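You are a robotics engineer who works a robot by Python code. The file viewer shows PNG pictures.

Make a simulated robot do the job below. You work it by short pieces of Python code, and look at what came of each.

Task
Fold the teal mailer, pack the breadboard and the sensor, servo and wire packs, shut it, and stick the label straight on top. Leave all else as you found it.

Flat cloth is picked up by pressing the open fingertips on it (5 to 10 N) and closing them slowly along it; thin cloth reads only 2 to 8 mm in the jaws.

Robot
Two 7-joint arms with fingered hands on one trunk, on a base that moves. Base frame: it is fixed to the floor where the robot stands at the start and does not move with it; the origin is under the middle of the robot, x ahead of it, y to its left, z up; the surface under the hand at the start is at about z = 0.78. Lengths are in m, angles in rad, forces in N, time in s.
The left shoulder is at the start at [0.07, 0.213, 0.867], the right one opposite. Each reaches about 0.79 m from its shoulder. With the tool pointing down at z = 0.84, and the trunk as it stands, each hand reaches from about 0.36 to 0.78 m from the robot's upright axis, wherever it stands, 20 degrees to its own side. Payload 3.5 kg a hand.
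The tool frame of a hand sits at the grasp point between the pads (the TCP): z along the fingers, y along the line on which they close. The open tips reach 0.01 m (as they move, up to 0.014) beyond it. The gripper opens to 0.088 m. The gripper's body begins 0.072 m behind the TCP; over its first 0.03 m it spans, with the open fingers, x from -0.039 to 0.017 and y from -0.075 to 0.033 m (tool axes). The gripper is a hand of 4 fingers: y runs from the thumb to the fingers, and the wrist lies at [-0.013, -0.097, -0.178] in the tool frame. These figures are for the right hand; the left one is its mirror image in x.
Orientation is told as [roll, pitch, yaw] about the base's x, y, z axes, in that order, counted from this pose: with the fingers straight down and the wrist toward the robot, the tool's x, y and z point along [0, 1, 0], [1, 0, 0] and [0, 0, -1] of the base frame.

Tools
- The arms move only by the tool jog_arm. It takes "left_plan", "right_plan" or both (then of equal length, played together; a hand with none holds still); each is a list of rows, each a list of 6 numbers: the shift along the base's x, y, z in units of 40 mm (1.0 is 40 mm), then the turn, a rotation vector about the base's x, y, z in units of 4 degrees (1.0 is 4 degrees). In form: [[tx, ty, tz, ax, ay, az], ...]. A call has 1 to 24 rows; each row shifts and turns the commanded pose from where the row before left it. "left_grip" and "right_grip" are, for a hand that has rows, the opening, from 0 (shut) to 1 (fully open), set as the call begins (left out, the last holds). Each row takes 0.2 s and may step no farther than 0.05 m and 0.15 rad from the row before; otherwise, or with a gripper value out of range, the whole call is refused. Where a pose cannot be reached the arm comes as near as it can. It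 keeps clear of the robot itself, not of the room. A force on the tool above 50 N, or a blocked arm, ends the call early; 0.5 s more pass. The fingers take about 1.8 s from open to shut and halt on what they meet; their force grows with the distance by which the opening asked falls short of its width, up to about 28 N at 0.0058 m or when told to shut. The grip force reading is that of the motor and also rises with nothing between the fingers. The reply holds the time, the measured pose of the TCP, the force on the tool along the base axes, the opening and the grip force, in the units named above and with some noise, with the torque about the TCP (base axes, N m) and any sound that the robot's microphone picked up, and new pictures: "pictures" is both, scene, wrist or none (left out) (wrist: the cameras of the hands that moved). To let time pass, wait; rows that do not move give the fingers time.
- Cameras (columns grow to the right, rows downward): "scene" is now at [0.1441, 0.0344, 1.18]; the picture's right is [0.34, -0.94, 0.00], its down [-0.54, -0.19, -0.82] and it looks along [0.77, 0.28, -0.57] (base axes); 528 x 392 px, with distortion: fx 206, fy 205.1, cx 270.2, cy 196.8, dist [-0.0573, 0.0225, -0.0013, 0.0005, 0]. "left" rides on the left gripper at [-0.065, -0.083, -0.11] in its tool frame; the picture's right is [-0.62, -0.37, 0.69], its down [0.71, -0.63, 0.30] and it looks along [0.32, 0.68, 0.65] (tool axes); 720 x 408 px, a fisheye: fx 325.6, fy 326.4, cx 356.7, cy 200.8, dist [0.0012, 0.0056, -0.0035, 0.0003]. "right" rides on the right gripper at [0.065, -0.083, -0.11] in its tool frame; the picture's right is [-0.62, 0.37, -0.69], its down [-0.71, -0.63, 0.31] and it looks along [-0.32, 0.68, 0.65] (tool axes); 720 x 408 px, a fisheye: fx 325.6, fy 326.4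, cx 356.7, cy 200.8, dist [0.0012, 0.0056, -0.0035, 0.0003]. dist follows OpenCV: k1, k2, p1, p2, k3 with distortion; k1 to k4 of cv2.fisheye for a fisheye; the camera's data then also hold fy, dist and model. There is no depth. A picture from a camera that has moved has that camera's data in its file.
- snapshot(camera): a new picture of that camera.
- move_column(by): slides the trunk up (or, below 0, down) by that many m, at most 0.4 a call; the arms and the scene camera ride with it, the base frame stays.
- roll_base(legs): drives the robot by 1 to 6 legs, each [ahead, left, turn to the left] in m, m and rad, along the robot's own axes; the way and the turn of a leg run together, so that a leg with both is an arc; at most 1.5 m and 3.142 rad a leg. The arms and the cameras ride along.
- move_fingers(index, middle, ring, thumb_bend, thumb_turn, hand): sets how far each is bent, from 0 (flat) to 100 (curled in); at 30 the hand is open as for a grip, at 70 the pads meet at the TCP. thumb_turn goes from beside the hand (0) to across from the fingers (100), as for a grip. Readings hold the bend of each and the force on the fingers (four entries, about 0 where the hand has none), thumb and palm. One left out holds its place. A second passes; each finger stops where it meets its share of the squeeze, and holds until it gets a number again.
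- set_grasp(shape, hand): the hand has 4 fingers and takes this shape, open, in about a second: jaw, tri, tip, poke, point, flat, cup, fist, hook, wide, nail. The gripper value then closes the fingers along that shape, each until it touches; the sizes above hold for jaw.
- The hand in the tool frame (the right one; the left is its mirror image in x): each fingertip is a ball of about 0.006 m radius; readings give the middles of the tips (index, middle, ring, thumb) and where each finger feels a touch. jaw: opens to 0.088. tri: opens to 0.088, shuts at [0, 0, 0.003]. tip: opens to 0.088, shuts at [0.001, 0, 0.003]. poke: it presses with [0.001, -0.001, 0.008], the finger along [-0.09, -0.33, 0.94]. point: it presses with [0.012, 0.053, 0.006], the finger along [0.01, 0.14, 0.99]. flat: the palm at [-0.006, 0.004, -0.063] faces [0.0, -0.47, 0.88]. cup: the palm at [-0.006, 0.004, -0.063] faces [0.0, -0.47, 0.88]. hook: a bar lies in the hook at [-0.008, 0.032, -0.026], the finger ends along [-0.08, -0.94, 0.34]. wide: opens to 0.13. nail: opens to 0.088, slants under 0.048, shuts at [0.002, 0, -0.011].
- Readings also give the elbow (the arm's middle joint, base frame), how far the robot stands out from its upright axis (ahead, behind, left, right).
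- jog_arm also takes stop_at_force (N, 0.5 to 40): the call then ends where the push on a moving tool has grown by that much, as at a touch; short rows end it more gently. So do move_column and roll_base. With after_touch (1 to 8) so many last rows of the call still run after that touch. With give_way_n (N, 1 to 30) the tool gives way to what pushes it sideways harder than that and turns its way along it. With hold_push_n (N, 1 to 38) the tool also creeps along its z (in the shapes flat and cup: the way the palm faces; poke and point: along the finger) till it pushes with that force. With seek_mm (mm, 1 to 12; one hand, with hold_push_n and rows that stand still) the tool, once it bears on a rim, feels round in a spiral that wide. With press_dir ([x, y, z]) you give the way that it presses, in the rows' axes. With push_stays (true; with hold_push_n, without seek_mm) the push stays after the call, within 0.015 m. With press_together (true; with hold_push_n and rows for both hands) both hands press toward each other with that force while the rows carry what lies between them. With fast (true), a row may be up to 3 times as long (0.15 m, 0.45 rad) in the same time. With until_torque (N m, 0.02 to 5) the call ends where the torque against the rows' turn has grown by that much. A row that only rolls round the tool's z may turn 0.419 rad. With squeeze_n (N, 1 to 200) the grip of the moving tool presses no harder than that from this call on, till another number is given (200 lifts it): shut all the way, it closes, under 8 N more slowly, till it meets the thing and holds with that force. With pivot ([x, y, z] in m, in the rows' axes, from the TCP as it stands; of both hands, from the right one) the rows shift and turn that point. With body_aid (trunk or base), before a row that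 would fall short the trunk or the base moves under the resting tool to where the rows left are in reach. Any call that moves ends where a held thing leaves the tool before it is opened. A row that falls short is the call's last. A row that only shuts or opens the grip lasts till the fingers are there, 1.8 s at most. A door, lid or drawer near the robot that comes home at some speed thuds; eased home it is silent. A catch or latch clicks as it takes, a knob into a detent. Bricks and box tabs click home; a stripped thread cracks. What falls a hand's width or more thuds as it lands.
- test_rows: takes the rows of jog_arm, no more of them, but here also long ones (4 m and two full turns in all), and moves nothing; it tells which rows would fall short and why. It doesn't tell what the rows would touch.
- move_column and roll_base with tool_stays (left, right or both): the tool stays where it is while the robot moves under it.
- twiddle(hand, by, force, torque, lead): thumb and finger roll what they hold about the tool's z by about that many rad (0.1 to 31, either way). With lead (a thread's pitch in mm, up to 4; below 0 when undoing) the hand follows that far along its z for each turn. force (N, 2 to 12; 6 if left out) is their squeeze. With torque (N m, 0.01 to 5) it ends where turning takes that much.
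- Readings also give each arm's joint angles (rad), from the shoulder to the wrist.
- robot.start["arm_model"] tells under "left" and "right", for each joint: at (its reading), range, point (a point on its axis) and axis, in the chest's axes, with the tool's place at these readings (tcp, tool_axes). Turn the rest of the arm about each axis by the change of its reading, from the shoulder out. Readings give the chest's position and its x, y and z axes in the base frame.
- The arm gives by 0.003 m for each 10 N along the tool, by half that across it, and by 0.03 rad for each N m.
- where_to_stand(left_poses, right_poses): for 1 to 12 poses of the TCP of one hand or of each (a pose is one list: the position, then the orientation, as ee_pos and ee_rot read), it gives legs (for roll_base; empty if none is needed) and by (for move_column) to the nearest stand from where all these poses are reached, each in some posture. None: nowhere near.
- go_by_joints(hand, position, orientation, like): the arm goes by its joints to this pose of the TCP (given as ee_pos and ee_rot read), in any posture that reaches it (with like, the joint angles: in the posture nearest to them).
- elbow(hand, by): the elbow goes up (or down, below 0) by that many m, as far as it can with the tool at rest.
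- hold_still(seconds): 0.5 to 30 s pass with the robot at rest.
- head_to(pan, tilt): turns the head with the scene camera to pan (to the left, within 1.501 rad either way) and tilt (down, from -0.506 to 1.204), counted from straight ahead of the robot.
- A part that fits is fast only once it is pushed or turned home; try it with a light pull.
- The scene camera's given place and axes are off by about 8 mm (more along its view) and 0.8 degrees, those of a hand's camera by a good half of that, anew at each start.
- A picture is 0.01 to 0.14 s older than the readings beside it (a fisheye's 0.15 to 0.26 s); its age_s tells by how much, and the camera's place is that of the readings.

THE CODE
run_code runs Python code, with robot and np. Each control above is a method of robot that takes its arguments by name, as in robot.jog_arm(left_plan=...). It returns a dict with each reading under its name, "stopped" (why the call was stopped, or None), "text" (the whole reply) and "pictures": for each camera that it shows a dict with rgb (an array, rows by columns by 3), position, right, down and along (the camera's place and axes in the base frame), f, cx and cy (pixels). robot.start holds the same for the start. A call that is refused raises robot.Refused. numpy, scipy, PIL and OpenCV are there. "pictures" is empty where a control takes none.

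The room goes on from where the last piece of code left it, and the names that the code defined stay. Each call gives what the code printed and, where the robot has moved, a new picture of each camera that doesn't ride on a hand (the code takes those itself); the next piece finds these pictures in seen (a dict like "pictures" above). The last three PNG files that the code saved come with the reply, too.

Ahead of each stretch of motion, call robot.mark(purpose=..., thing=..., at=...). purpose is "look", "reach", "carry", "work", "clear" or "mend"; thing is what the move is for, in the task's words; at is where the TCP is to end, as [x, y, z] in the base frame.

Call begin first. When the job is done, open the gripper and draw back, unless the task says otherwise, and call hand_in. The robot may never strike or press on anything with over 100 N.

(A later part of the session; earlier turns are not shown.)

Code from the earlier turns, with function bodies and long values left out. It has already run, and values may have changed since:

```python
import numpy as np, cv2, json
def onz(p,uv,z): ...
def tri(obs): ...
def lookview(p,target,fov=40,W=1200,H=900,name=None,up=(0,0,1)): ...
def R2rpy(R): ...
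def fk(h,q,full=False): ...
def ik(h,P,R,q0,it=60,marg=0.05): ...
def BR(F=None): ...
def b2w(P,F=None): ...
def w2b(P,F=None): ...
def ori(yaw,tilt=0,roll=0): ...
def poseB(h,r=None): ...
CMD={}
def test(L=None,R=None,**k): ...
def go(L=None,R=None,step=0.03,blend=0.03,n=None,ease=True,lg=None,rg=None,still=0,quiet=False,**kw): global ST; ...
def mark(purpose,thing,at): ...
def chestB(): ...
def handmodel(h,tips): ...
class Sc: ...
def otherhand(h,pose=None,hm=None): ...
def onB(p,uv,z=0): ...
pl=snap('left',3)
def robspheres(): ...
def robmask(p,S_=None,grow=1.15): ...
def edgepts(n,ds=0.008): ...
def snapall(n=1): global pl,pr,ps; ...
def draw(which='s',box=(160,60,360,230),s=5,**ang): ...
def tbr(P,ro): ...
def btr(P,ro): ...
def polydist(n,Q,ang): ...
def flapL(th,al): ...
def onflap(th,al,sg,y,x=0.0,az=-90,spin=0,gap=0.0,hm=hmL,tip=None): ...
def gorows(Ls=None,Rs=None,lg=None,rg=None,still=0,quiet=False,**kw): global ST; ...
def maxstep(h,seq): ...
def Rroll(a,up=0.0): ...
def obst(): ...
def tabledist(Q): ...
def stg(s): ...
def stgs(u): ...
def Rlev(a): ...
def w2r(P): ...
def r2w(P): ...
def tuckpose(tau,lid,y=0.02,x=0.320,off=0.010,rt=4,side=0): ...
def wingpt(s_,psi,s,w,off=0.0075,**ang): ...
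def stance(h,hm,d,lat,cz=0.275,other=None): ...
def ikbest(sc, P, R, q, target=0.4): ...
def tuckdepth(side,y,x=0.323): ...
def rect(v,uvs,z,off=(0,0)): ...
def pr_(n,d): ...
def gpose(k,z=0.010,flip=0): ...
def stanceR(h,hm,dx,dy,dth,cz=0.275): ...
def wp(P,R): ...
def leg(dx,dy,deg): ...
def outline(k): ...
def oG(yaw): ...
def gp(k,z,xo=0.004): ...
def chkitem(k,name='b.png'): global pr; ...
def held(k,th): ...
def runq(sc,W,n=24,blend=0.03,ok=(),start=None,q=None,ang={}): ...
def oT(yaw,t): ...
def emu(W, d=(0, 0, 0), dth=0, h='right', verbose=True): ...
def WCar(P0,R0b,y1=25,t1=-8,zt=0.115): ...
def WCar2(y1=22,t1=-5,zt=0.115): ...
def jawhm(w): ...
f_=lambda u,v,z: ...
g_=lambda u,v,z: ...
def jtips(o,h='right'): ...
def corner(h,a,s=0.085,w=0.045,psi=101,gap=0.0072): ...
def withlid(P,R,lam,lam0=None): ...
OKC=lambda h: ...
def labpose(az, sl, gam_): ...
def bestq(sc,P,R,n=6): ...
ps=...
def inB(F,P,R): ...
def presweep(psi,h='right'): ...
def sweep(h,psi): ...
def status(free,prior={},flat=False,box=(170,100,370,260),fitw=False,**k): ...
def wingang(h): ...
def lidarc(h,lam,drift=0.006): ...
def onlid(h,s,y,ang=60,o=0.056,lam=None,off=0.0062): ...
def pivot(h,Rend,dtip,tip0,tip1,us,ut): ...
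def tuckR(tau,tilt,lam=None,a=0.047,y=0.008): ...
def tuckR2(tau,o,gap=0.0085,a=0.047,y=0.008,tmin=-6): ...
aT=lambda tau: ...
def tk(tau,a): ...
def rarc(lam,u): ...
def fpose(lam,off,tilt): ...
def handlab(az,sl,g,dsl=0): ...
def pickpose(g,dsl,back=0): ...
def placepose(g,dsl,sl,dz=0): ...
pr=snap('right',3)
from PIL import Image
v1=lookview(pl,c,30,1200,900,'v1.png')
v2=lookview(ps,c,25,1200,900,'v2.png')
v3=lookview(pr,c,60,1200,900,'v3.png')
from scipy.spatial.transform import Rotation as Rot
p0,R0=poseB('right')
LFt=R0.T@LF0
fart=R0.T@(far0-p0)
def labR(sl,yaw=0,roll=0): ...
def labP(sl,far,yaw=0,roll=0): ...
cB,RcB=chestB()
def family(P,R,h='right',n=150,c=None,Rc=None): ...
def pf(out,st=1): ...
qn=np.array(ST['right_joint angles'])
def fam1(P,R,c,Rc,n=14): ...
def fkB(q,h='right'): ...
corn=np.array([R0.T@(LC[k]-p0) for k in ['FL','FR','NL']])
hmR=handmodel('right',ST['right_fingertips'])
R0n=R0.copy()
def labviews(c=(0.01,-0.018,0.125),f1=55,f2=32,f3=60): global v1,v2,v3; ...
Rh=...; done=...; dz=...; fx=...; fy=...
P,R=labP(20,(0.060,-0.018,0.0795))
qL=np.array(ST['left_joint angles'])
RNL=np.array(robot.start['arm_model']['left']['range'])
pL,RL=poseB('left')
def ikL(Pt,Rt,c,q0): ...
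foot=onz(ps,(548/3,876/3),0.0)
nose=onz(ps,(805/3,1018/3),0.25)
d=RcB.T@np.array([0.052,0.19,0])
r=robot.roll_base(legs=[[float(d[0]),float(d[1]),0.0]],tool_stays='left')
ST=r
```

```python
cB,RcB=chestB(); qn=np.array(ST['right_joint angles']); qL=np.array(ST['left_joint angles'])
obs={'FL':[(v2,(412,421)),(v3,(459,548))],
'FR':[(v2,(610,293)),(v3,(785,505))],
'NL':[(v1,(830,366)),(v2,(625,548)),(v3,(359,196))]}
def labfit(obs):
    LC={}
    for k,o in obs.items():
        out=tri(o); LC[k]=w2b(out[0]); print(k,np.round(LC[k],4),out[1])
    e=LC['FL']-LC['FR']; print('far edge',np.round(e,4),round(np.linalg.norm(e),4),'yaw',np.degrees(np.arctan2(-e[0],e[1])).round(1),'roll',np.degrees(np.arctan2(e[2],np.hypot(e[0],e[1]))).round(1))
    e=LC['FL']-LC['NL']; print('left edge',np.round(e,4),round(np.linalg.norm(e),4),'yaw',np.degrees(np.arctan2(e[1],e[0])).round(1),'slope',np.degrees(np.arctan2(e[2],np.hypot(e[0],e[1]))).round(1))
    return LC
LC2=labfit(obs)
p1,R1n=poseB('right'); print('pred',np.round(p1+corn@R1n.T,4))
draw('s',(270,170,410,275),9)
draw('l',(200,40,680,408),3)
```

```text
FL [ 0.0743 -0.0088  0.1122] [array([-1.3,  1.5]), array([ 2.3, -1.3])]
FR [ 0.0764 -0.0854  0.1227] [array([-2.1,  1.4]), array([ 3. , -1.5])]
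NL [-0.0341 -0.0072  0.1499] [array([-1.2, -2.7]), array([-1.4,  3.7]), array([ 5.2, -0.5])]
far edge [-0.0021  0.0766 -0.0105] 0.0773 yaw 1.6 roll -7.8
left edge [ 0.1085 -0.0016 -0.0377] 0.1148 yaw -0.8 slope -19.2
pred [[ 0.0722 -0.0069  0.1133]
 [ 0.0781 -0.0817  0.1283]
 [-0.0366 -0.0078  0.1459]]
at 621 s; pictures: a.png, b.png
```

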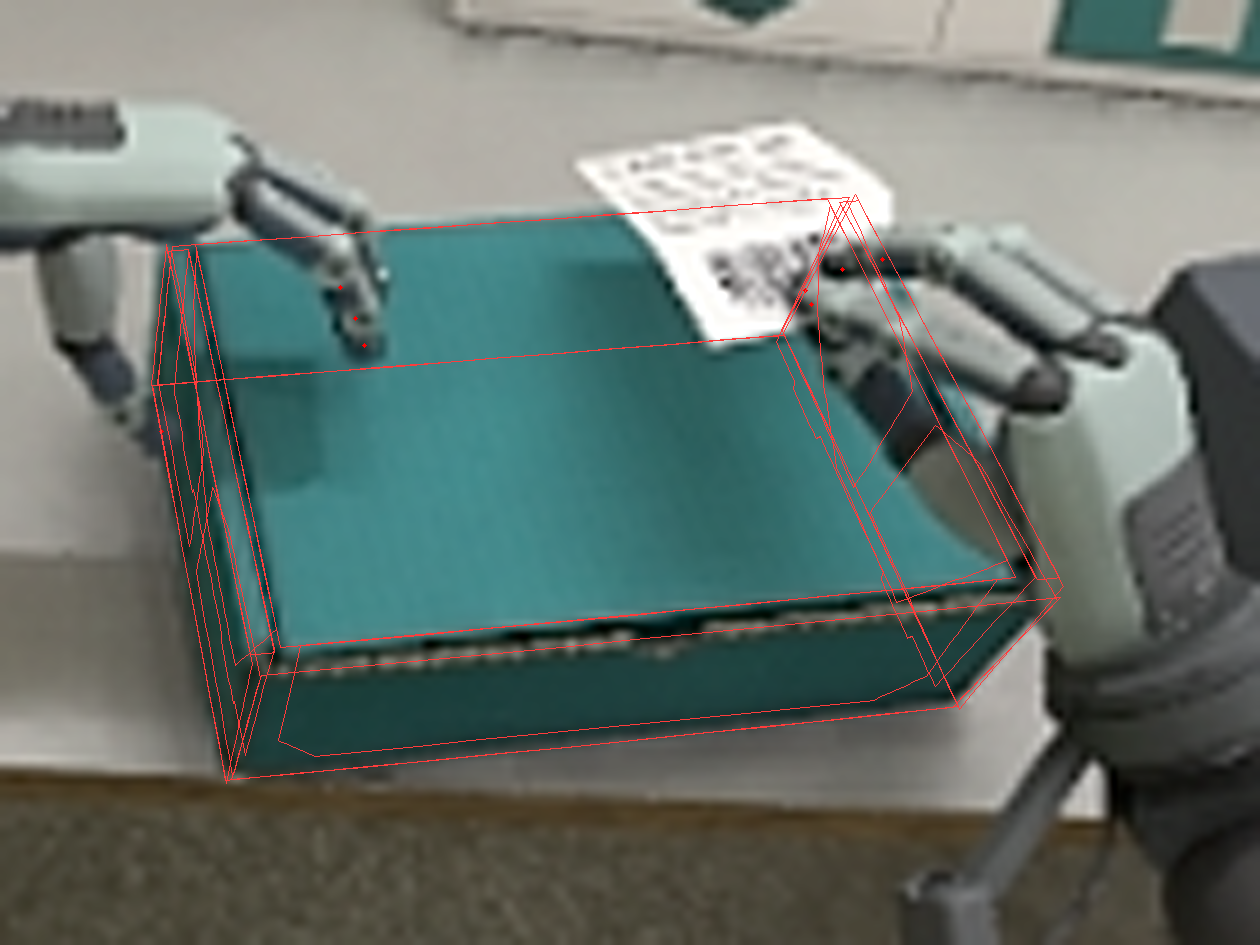

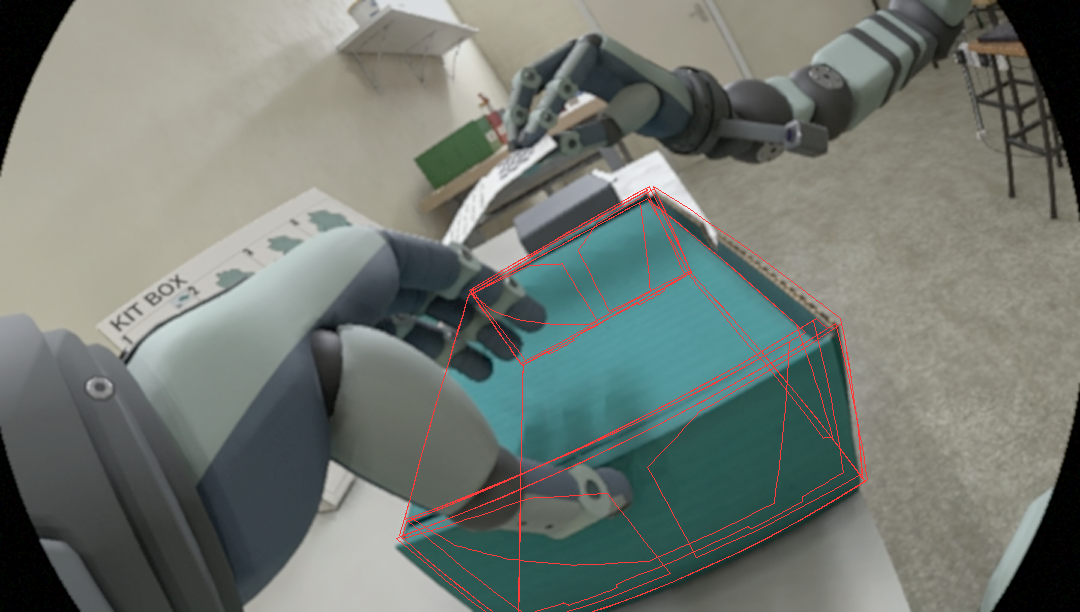

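```python
print(np.round(jtips(0,'left'),4)); print(np.round(ori(-80,27,-24),3))
f=fk('left',qL,True); print('L pts',np.round(cB+np.array(f[2])@RcB.T,3))
for tilt in (0,6,12):
  for yaw in (-90,-75,-60,-45):
    for roll in (-6,0,6):
        Rt=ori(yaw,tilt,roll); T_=jtips(0,'left')@Rt.T
        if np.ptp(T_[:3,2])>0.0032: continue
        res=[]
        for xy in [(0.045,-0.018),(0.045,-0.05),(-0.04,-0.05),(-0.04,0.015)]:
            q,e,m=ikL(np.array([*xy,0.088]),Rt,cB,qL); res.append((round(e,3),round(m,2)))
        print(tilt,yaw,roll,np.round(T_[:,2]*1000,1),res)
```

```text
[[-0.0052  0.0063  0.0033]
 [ 0.009   0.0063  0.0033]
 [ 0.023   0.0072  0.0003]
 [-0.     -0.007   0.002 ]]
[[ 0.932  0.155 -0.329]
 [-0.023 -0.877 -0.479]
 [-0.362  0.454 -0.814]]
L pts [[-0.38   0.377  0.273]
 [-0.373  0.444  0.273]
 [-0.289  0.459  0.299]
 [-0.086  0.476  0.34 ]
 [ 0.038  0.342  0.211]
 [ 0.063  0.276  0.195]
 [ 0.053  0.226  0.174]]
0 -90 -6 [-2.7 -4.2 -2.7 -2. ] [(np.float64(0.005), np.float64(0.05)), (np.float64(0.036), np.float64(0.05)), (np.float64(0.0), np.float64(0.05)), (np.float64(0.0), np.float64(0.17))]
0 -90 0 [-3.3 -3.3 -0.3 -2. ] [(np.float64(0.0), np.float64(0.05)), (np.float64(0.03), np.float64(0.05)), (np.float64(0.0), np.float64(0.05)), (np.float64(0.0), np.float64(0.15))]
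0 -75 -6 [-2.7 -4.2 -2.7 -2. ] [(np.float64(0.0), np.float64(0.05)), (np.float64(0.024), np.float64(0.05)), (np.float64(0.0), np.float64(0.05)), (np.float64(0.0), np.float64(0.18))]
0 -75 0 [-3.3 -3.3 -0.3 -2. ] [(np.float64(0.0), np.float64(0.05)), (np.float64(0.016), np.float64(0.05)), (np.float64(0.0), np.float64(0.05)), (np.float64(0.0), np.float64(0.14))]
0 -60 -6 [-2.7 -4.2 -2.7 -2. ] [(np.float64(0.0), np.float64(0.05)), (np.float64(0.007), np.float64(0.05)), (np.float64(0.0), np.float64(0.05)), (np.float64(0.0), np.float64(0.16))]
0 -60 0 [-3.3 -3.3 -0.3 -2. ] [(np.float64(0.0), np.float64(0.05)), (np.float64(0.01), np.float64(0.05)), (np.float64(0.0), np.float64(0.05)), (np.float64(0.0), np.float64(0.11))]
0 -45 -6 [-2.7 -4.2 -2.7 -2. ] [(np.float64(0.0), np.float64(0.05)), (np.float64(0.008), np.float64(0.05)), (np.float64(0.0), np.float64(0.05)), (np.float64(0.0), np.float64(0.12))]
0 -45 0 [-3.3 -3.3 -0.3 -2. ] [(np.float64(0.0), np.float64(0.05)), (np.float64(0.015), np.float64(0.05)), (np.float64(0.005), np.float64(0.05)), (np.float64(0.0), np.float64(0.05))]
6 -90 -6 [-2.1 -3.5 -1.9 -2.7] [(np.float64(0.0), np.float64(0.08)), (np.float64(0.016), np.float64(0.05)), (np.float64(0.0), np.float64(0.06)), (np.float64(0.0), np.float64(0.23))]
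6 -90 0 [-2.6 -2.6  0.5 -2.7] [(np.float64(0.0), np.float64(0.1)), (np.float64(0.004), np.float64(0.05)), (np.float64(0.0), np.float64(0.05)), (np.float64(0.0), np.float64(0.21))]
6 -75 -6 [-2.1 -3.5 -1.9 -2.7] [(np.float64(0.0), np.float64(0.12)), (np.float64(0.0), np.float64(0.05)), (np.float64(0.0), np.float64(0.07)), (np.float64(0.0), np.float64(0.24))]
6 -75 0 [-2.6 -2.6  0.5 -2.7] [(np.float64(0.0), np.float64(0.1)), (np.float64(0.0), np.float64(0.05)), (np.float64(0.0), np.float64(0.05)), (np.float64(0.0), np.float64(0.2))]
6 -60 -6 [-2.1 -3.5 -1.9 -2.7] [(np.float64(0.0), np.float64(0.12)), (np.float64(0.0), np.float64(0.05)), (np.float64(0.0), np.float64(0.05)), (np.float64(0.0), np.float64(0.21))]
6 -60 0 [-2.6 -2.6  0.5 -2.7] [(np.float64(0.0), np.float64(0.08)), (np.float64(0.0), np.float64(0.05)), (np.float64(0.0), np.float64(0.05)), (np.float64(0.0), np.float64(0.16))]
6 -45 -6 [-2.1 -3.5 -1.9 -2.7] [(np.float64(0.0), np.float64(0.08)), (np.float64(0.0), np.float64(0.05)), (np.float64(0.0), np.float64(0.05)), (np.float64(0.0), np.float64(0.16))]
6 -45 0 [-2.6 -2.6  0.5 -2.7] [(np.float64(0.0), np.float64(0.05)), (np.float64(0.0), np.float64(0.05)), (np.float64(0.0), np.float64(0.05)), (np.float64(0.0), np.float64(0.09))]
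12 -90 -6 [-1.4 -2.8 -1.1 -3.4] [(np.float64(0.0), np.float64(0.15)), (np.float64(0.0), np.float64(0.05)), (np.float64(0.0), np.float64(0.12)), (np.float64(0.0), np.float64(0.29))]
12 -90 0 [-1.9 -1.9  1.2 -3.4] [(np.float64(0.0), np.float64(0.16)), (np.float64(0.0), np.float64(0.06)), (np.float64(0.0), np.float64(0.11)), (np.float64(0.0), np.float64(0.28))]
12 -75 -6 [-1.4 -2.8 -1.1 -3.4] [(np.float64(0.0), np.float64(0.19)), (np.float64(0.0), np.float64(0.09)), (np.float64(0.0), np.float64(0.13)), (np.float64(0.0), np.float64(0.3))]
12 -75 0 [-1.9 -1.9  1.2 -3.4] [(np.float64(0.0), np.float64(0.17)), (np.float64(0.0), np.float64(0.08)), (np.float64(0.0), np.float64(0.09)), (np.float64(0.0), np.float64(0.26))]
12 -60 -6 [-1.4 -2.8 -1.1 -3.4] [(np.float64(0.0), np.float64(0.18)), (np.float64(0.0), np.float64(0.09)), (np.float64(0.0), np.float64(0.09)), (np.float64(0.0), np.float64(0.26))]
12 -60 0 [-1.9 -1.9  1.2 -3.4] [(np.float64(0.0), np.float64(0.14)), (np.float64(0.0), np.float64(0.05)), (np.float64(0.0), np.float64(0.05)), (np.float64(0.0), np.float64(0.21))]
12 -45 -6 [-1.4 -2.8 -1.1 -3.4] [(np.float64(0.0), np.float64(0.13)), (np.float64(0.0), np.float64(0.05)), (np.float64(0.0), np.float64(0.05)), (np.float64(0.0), np.float64(0.19))]
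12 -45 0 [-1.9 -1.9  1.2 -3.4] [(np.float64(0.0), np.float64(0.07)), (np.float64(0.0), np.float64(0.05)), (np.float64(0.0), np.float64(0.05)), (np.float64(0.0), np.float64(0.11))]
at 621 s; pictures: none, as the robot has not moved
```

```python
corn2=np.array([R1n.T@(LC2[k]-p1) for k in ['FL','FR','NL']])
cornA=0.35*corn+0.65*corn2
def setlab(cornA):
    global LFt,fart
    a=cornA[0]-cornA[2]; a/=np.linalg.norm(a); b=cornA[0]-cornA[1]; b-=a*(a@b); b/=np.linalg.norm(b)
    LFt=np.c_[a,b,np.cross(a,b)]; fart=(cornA[0]+cornA[1])/2
setlab(cornA)
Ph,Rh=labP(20,(0.060,-0.018,0.0795+0.009))
print(np.round(Ph,4),np.round(Ph+cornA@Rh.T,4),np.round(np.degrees(Rot.from_matrix(Rh@R1n.T).as_rotvec()),1))
RLp=ori(-78,9,-6)
pL,RL=poseB('left')
WL=[(pL+[0.008,0,0.022],RL),(np.array([0.045,0.062,0.125]),RLp)]
WR=[(Ph,Rh)]
test(L=WL,R=WR,n=10)
sc=Sc('right',hmR,otherhand('left')); runq(sc,WR,6)
hmL0=handmodel('left',jtips(0,'left'))
scl=Sc('left',hmL0,otherhand('right')); runq(scl,WL,8)
scl=Sc('left',handmodel('left',ST['left_fingertips']),otherhand('right')); runq(scl,WL,8)
```

```text
[-0.0372 -0.0161  0.1306] [[ 0.06    0.0205  0.0885]
 [ 0.06   -0.0565  0.0885]
 [-0.0474  0.0205  0.1276]] [ 9.   1.6 -2.7]
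10 rows: every row is in reach
left fingertips at the last pose, as now bent (base frame): [[0.596, 0.425, 0.91], [0.608, 0.432, 0.908], [0.62, 0.44, 0.91], [0.564, 0.485, 0.899]]
right fingertips at the last pose, as now bent (base frame): [[0.533, 0.358, 0.915], [0.543, 0.348, 0.915], [0.551, 0.336, 0.911], [0.534, 0.355, 0.908]]
[]
jm 0.12 err 0.0 [ 2.78  2.44 -0.12  2.14 -0.31 -0.44 -2.3 ]
[(17.2, 'brL', 'thumbtip')]
jm 0.38 err 0.0 [ 2.15 -0.02  0.66  1.36 -0.18 -0.45 -0.82]
[(10.4, 'outL', 'thumbtip'), (17.2, 'brL', 'thumbtip'), (18.9, 'brL', 'thumbtip')]
jm 0.38 err 0.0 [ 2.15 -0.02  0.66  1.36 -0.18 -0.45 -0.82]
at 621 s; pictures: scene
```

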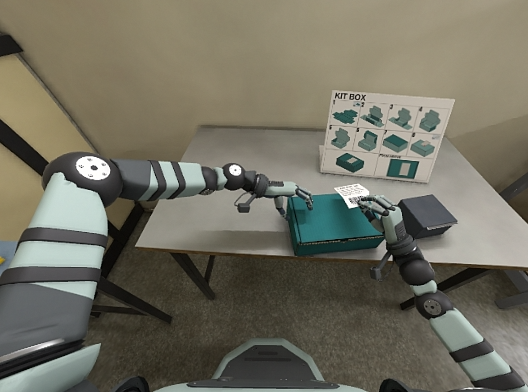

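```python
mark('carry','label',Ph)
r=go(L=WL,R=WR,n=10,lg=0.0,still=1)
snapall(3)
labviews((0.012,-0.018,0.10),70,28,60)
```

```text
t=623.4 stopped=None
  left [0.0453 0.0617 0.1249] [-77.9   9.   -6.2] F [ 0.9  0.2 -0.2] w 0.0001 ff [0.1, 0.1, 0.0, 0.1, 0.1, 0.1] elb [-0.12  0.39  0.41]
  right [-0.0367 -0.0158  0.1321] [-38.4  80.6  64.3] F [-0.4 -0.2 -0.4] w 0.0 ff [7.8, 2.9, 0.5, 0.1, 11.0, 0.0] elb [-0.49 -0.17  0.06]
  >> right_touch: [[0.0042, -0.0016, 0.0024], [-0.0093, -0.0015, 0.0021], [-0.019, -0.0013, 0.0008], [-0.0007, -0.0022, 0.0017]]
  >> left joints allow a turn about the tool's z of: [0.873, -1.222]
  >> right joints allow a turn about the tool's z of: [1.222, -1.047]
at 623 s; pictures: scene, v1.png, v2.png, v3.png
```

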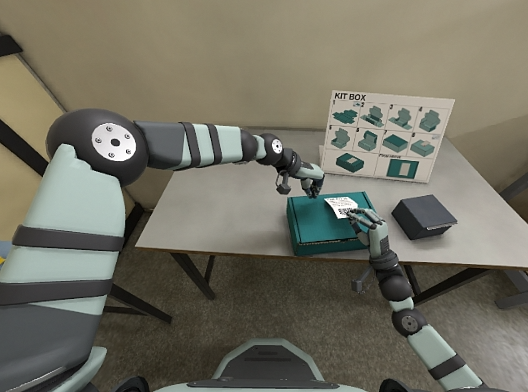

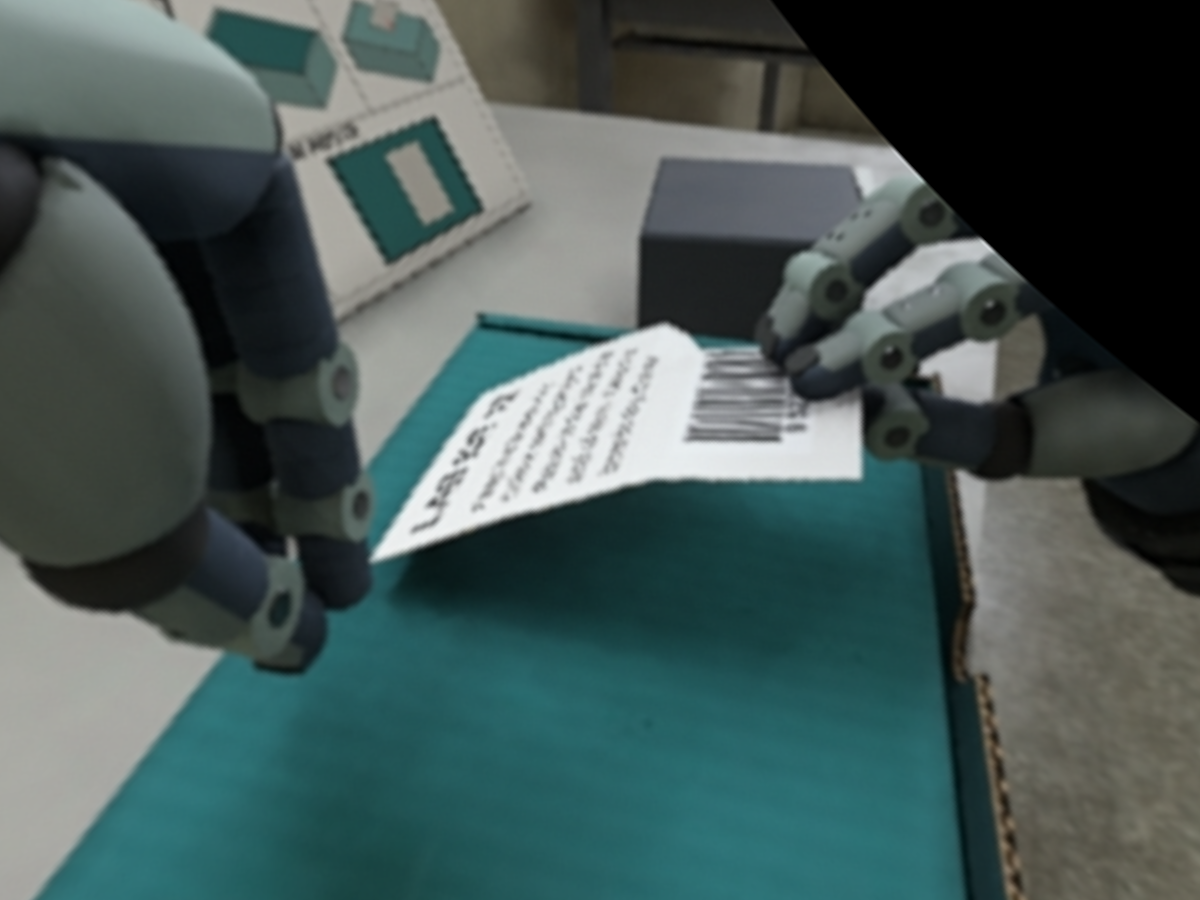

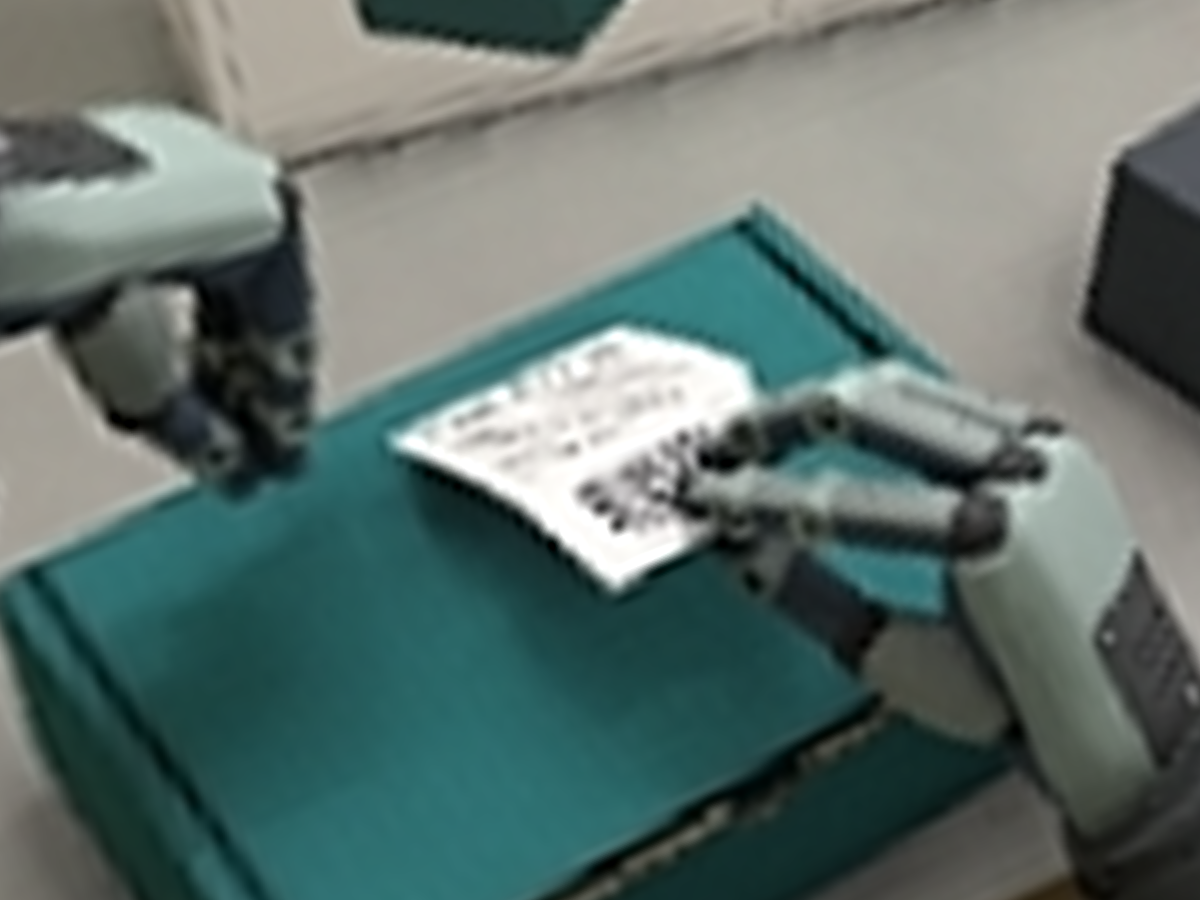

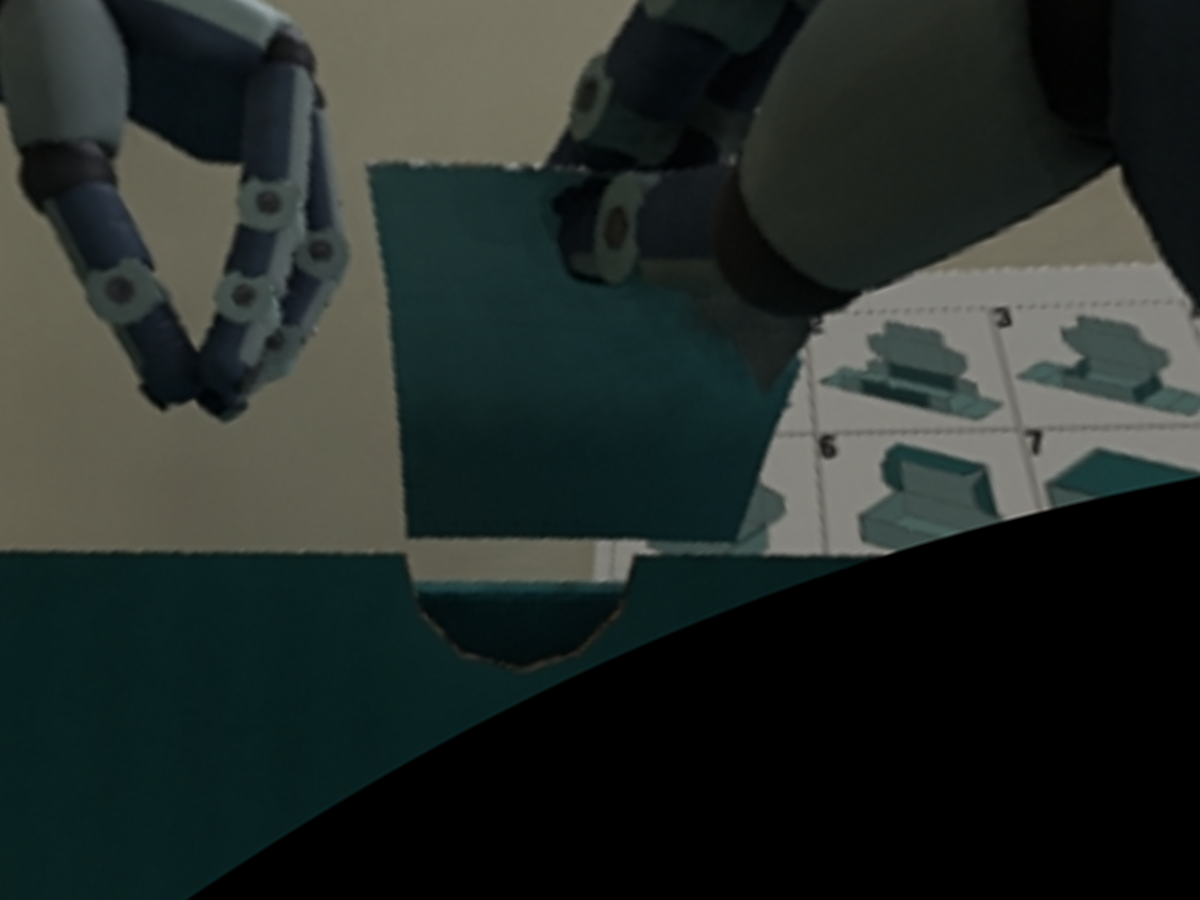

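```python
obs={'FL':[(v1,(370,562)),(v2,(387,440)),(v3,(409,537))],
'FR':[(v1,(478,394)),(v2,(620,323)),(v3,(737,540))],
'NL':[(v1,(862,479)),(v2,(615,593)),(v3,(368,163))]}
LC3=labfit(obs)
# box edges in the same left-camera view, for bias
def onB_(v,uv,z): return w2b(onz(v,uv,b2w(np.array([0,0,z]))[2])).ravel()
for nm,uvs,z in [('back',[(36,897),(225,655),(478,318)],0.079),('lidfront',[(965,897),(948,690),(922,475)],0.074),('rim',[(1018,897),(985,680),(968,590),(950,475)],0.079),('rightrim',[(480,312),(635,327)],0.079)]:
    print(nm,[np.round(onB_(v1,u,z),4) for u in uvs])
print('scene back',[np.round(onB_(v2,u,0.079),4) for u in [(0,582),(190,483),(400,380),(755,202)]])
for k in ['FL','FR']:
    print(k,'scene@z',np.round(onB_(v2,obs[k][1][1],LC3[k][2]),4),'left@z',np.round(onB_(v1,obs[k][0][1],LC3[k][2]),4))
```

```text
FL [0.0578 0.0195 0.0863] [array([1.7, 0.8]), array([-2.9,  0.3]), array([ 2.9, -0.9])]
FR [ 0.0589 -0.0568  0.0859] [array([ 1.6, -0.2]), array([-2.2, -0.7]), array([1. , 0.7])]
NL [-0.0467  0.0201  0.1296] [array([6.1, 2.9]), array([-4. , -2.8]), array([5.9, 2. ])]
far edge [-0.0011  0.0764  0.0004] 0.0764 yaw 0.8 roll 0.3
left edge [ 0.1044 -0.0005 -0.0433] 0.113 yaw -0.3 slope -22.5
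back [array([0.0814, 0.1008, 0.079 ]), array([0.0806, 0.0468, 0.079 ]), array([ 0.0817, -0.1164,  0.079 ])]
lidfront [array([-0.0724,  0.0615,  0.074 ]), array([-0.0734,  0.0157,  0.074 ]), array([-0.0728, -0.0625,  0.074 ])]
rim [array([-0.0796,  0.0624,  0.079 ]), array([-0.0797,  0.0156,  0.079 ]), array([-0.079 , -0.0115,  0.079 ]), array([-0.0789, -0.0573,  0.079 ])]
rightrim [array([ 0.0826, -0.1212,  0.079 ]), array([ 0.024 , -0.1229,  0.079 ])]
scene back [array([0.078 , 0.1221, 0.079 ]), array([0.0801, 0.0664, 0.079 ]), array([0.0804, 0.0011, 0.079 ]), array([ 0.0825, -0.1231,  0.079 ])]
FL scene@z [0.0574 0.0189 0.0863] left@z [0.0583 0.0194 0.0863]
FR scene@z [ 0.0583 -0.0572  0.0859] left@z [ 0.0593 -0.0566  0.0859]
at 623 s; pictures: none, as the robot has not moved
```

```python
Pd=Ph+np.array([0.0005,0,-0.012])
WR=[(Pd,Rh)]
WL=[(np.array([0.039,0.0,0.124]),RLp),(np.array([0.036,-0.018,0.108]),RLp)]
sc=Sc('right',handmodel('right',ST['right_fingertips']),otherhand('left')); runq(sc,WR,3)
test(L=WL,R=WR,n=7)
mark('carry','label',Pd)
r=go(L=WL,R=WR,n=7,blend=0.02)
snapall(2)
labviews((0.012,-0.018,0.095),75,28,60)
```

```text
[(17.3, 'front', 'thumb'), (13.3, 'front', 'thumb'), (9.3, 'front', 'thumb')]
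jm 0.15 err 0.0 [ 2.8   2.42 -0.19  2.11 -0.37 -0.47 -2.3 ]
7 rows: every row is in reach
left fingertips at the last pose, as now bent (base frame): [[0.602, 0.372, 0.888], [0.612, 0.381, 0.887], [0.625, 0.388, 0.887], [0.601, 0.382, 0.887]]
right fingertips at the last pose, as now bent (base frame): [[0.535, 0.358, 0.904], [0.545, 0.348, 0.903], [0.551, 0.336, 0.899], [0.536, 0.354, 0.896]]
t=625.3 stopped=None
  left [ 0.0364 -0.0186  0.1073] [-77.9   8.9  -6.2] F [-0.8 -0.6  0.5] w 0.0001 ff [0.1, 0.1, 0.1, 0.0, 0.0, 0.0] elb [-0.13  0.33  0.38]
  right [-0.0376 -0.017   0.1189] [-38.4  80.6  64.3] F [-0.1  0.7  0.2] w 0.0 ff [7.8, 2.7, 0.6, 0.0, 11.1, 0.1] elb [-0.48 -0.17  0.06]
  >> right_touch: [[0.0043, -0.0021, 0.0031], [-0.0092, -0.0013, 0.0021], [-0.0187, -0.0021, 0.0021], [0.0005, -0.0016, 0.0029]]
  >> left joints allow a turn about the tool's z of: [0.524, -0.698]
  >> right joints allow a turn about the tool's z of: [1.396, -1.047]
at 625 s; pictures: scene, v1.png, v2.png, v3.png
```

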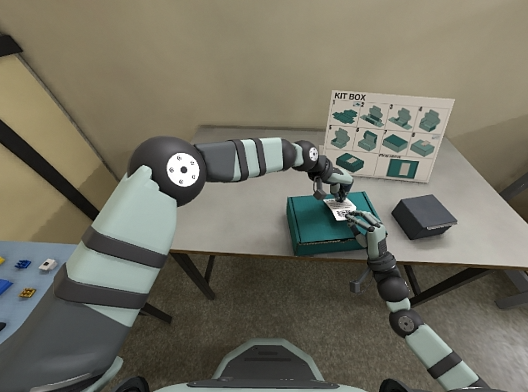

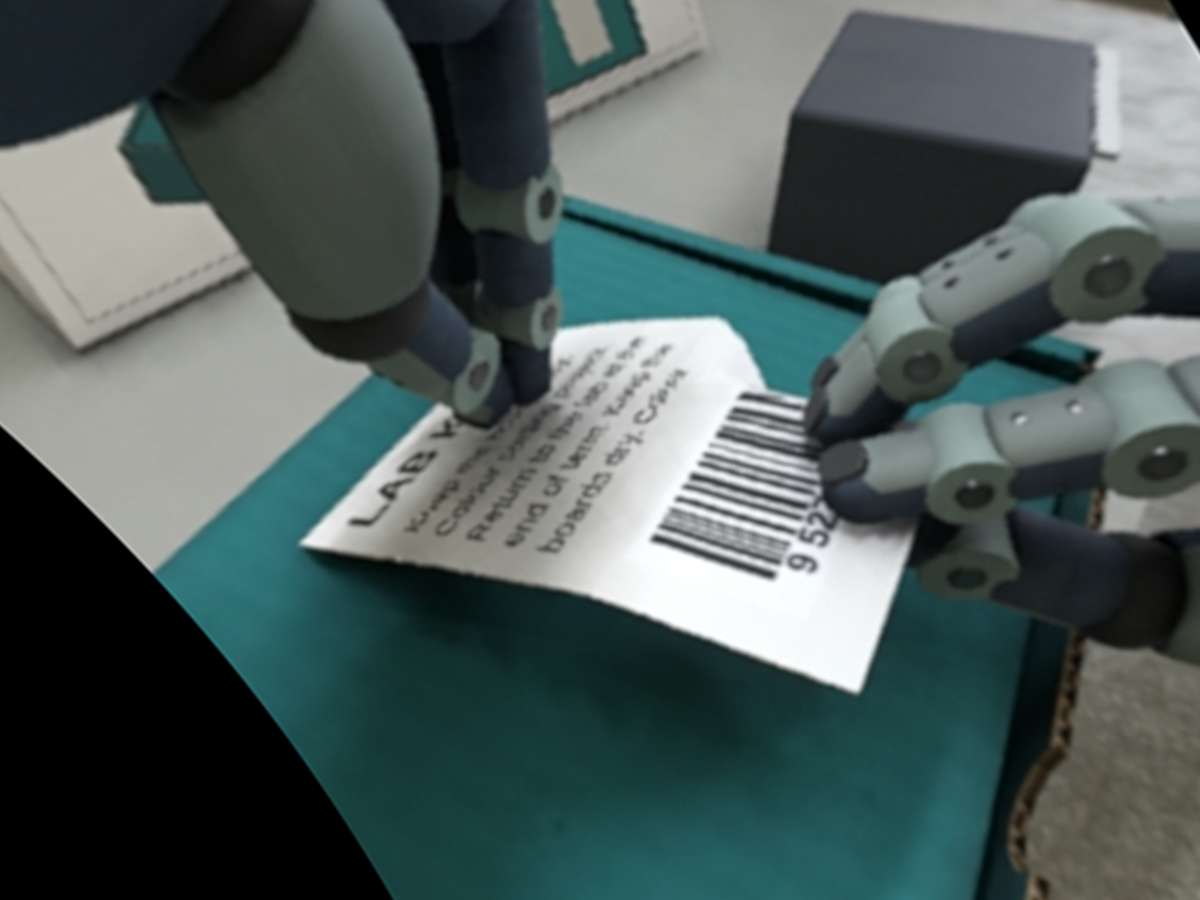

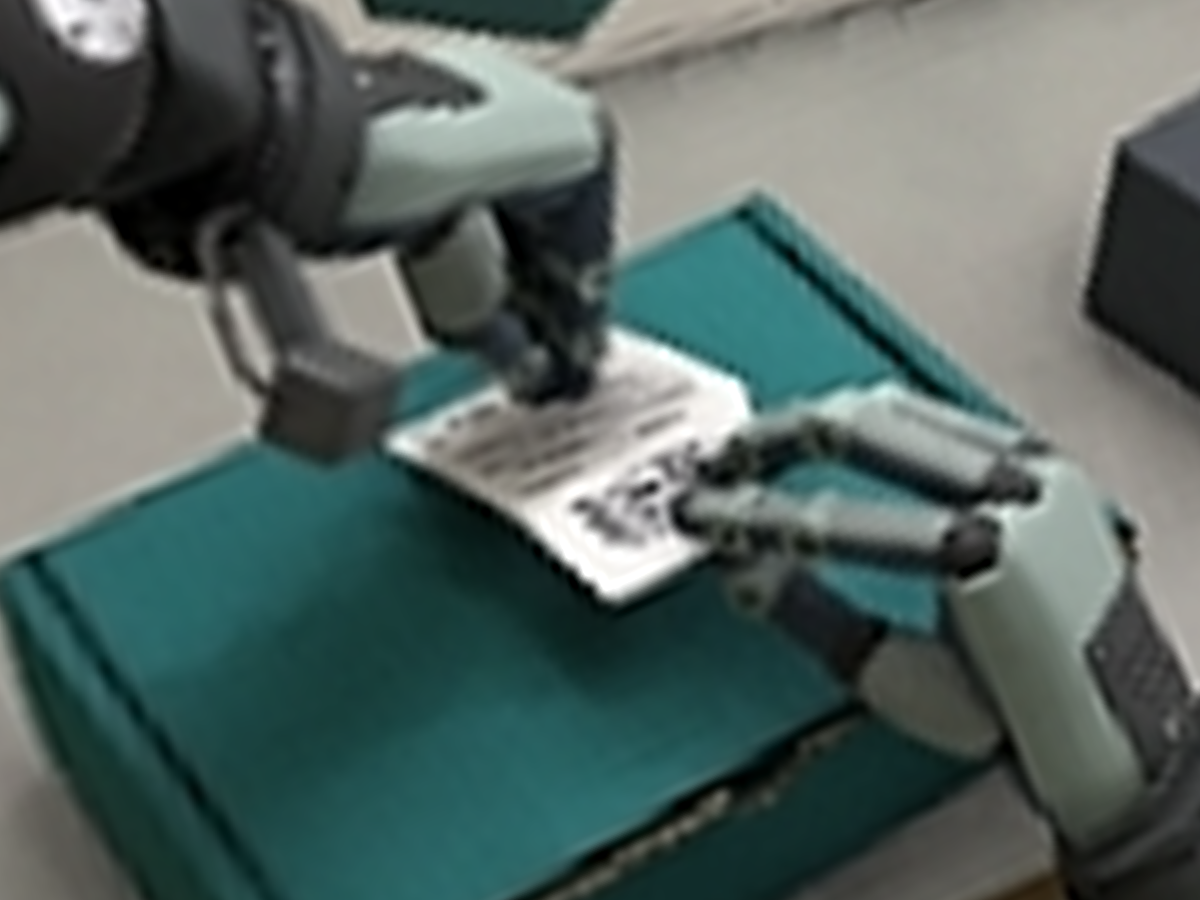

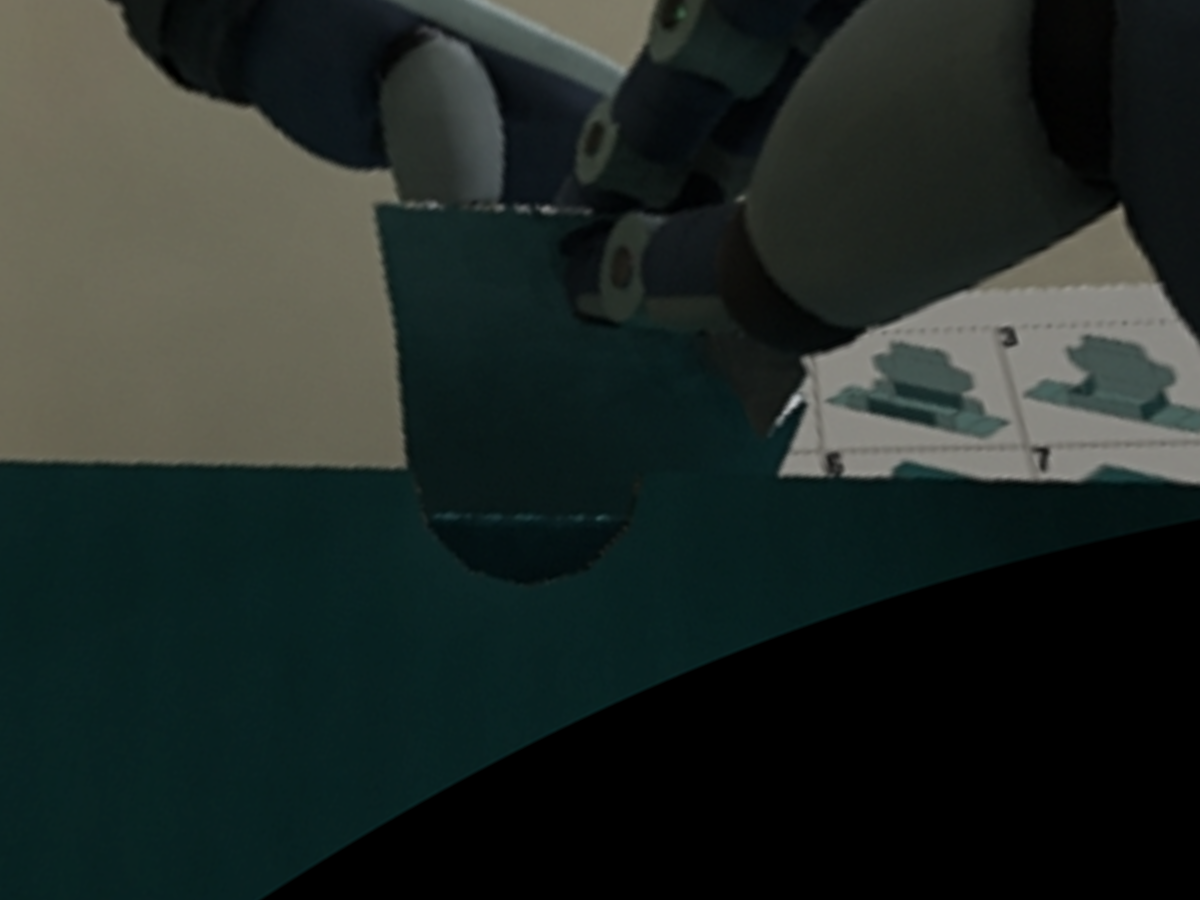

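```python
print('FL',np.round(onB_(v1,(300,545),0.0795),4),np.round(onB_(v2,(385,443),0.0795),4), 'far edge pt',np.round(onB_(v1,(440,403),0.0795),4))
mark('work','label',(0.036,-0.018,0.089))
r=go(L=[(np.array([0.036,-0.018,0.084]),RLp)],n=8,ease=False,stop_at_force=3.5)
snapall(3)
labviews((0.0,-0.018,0.095),80,24,60)
v3=lookview(pr,b2w(np.array([-0.035,-0.04,0.11])),40,1200,900); Image.fromarray((255*(v3['rgb']/255.)**0.55).astype(np.uint8)).save('v3.png')
```

```text
FL [0.0583 0.0204 0.0795] [0.0582 0.0195 0.0795] far edge pt [ 0.0583 -0.0252  0.0795]
t=627.5 stopped=stopped in row 8 (left hand): the force on the tool changed by as much as was asked; the commanded pose now lies on the row's line, as far along as the tool got
  left [ 0.0365 -0.0194  0.0888] [-77.9   8.9  -6.2] F [ 0.7 -0.1  0.7] w 0.0001 ff [0.1, 0.0, 0.0, 0.1, 0.0, 0.1] elb [-0.12  0.33  0.37]
  >> right_touch: [[0.0038, -0.0011, 0.0035], [-0.0088, -0.0012, 0.0026], [-0.0196, -0.0019, 0.0012], [0.0003, -0.0022, 0.0037]]
  >> left joints allow a turn about the tool's z of: [0.524, -0.698]
  >> stopped in row 8 (left hand): the force on the tool changed by as much as was asked; the commanded pose now lies on the row's line, as far along as the tool got
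at 628 s; pictures: scene, v1.png, v2.png, v3.png
```

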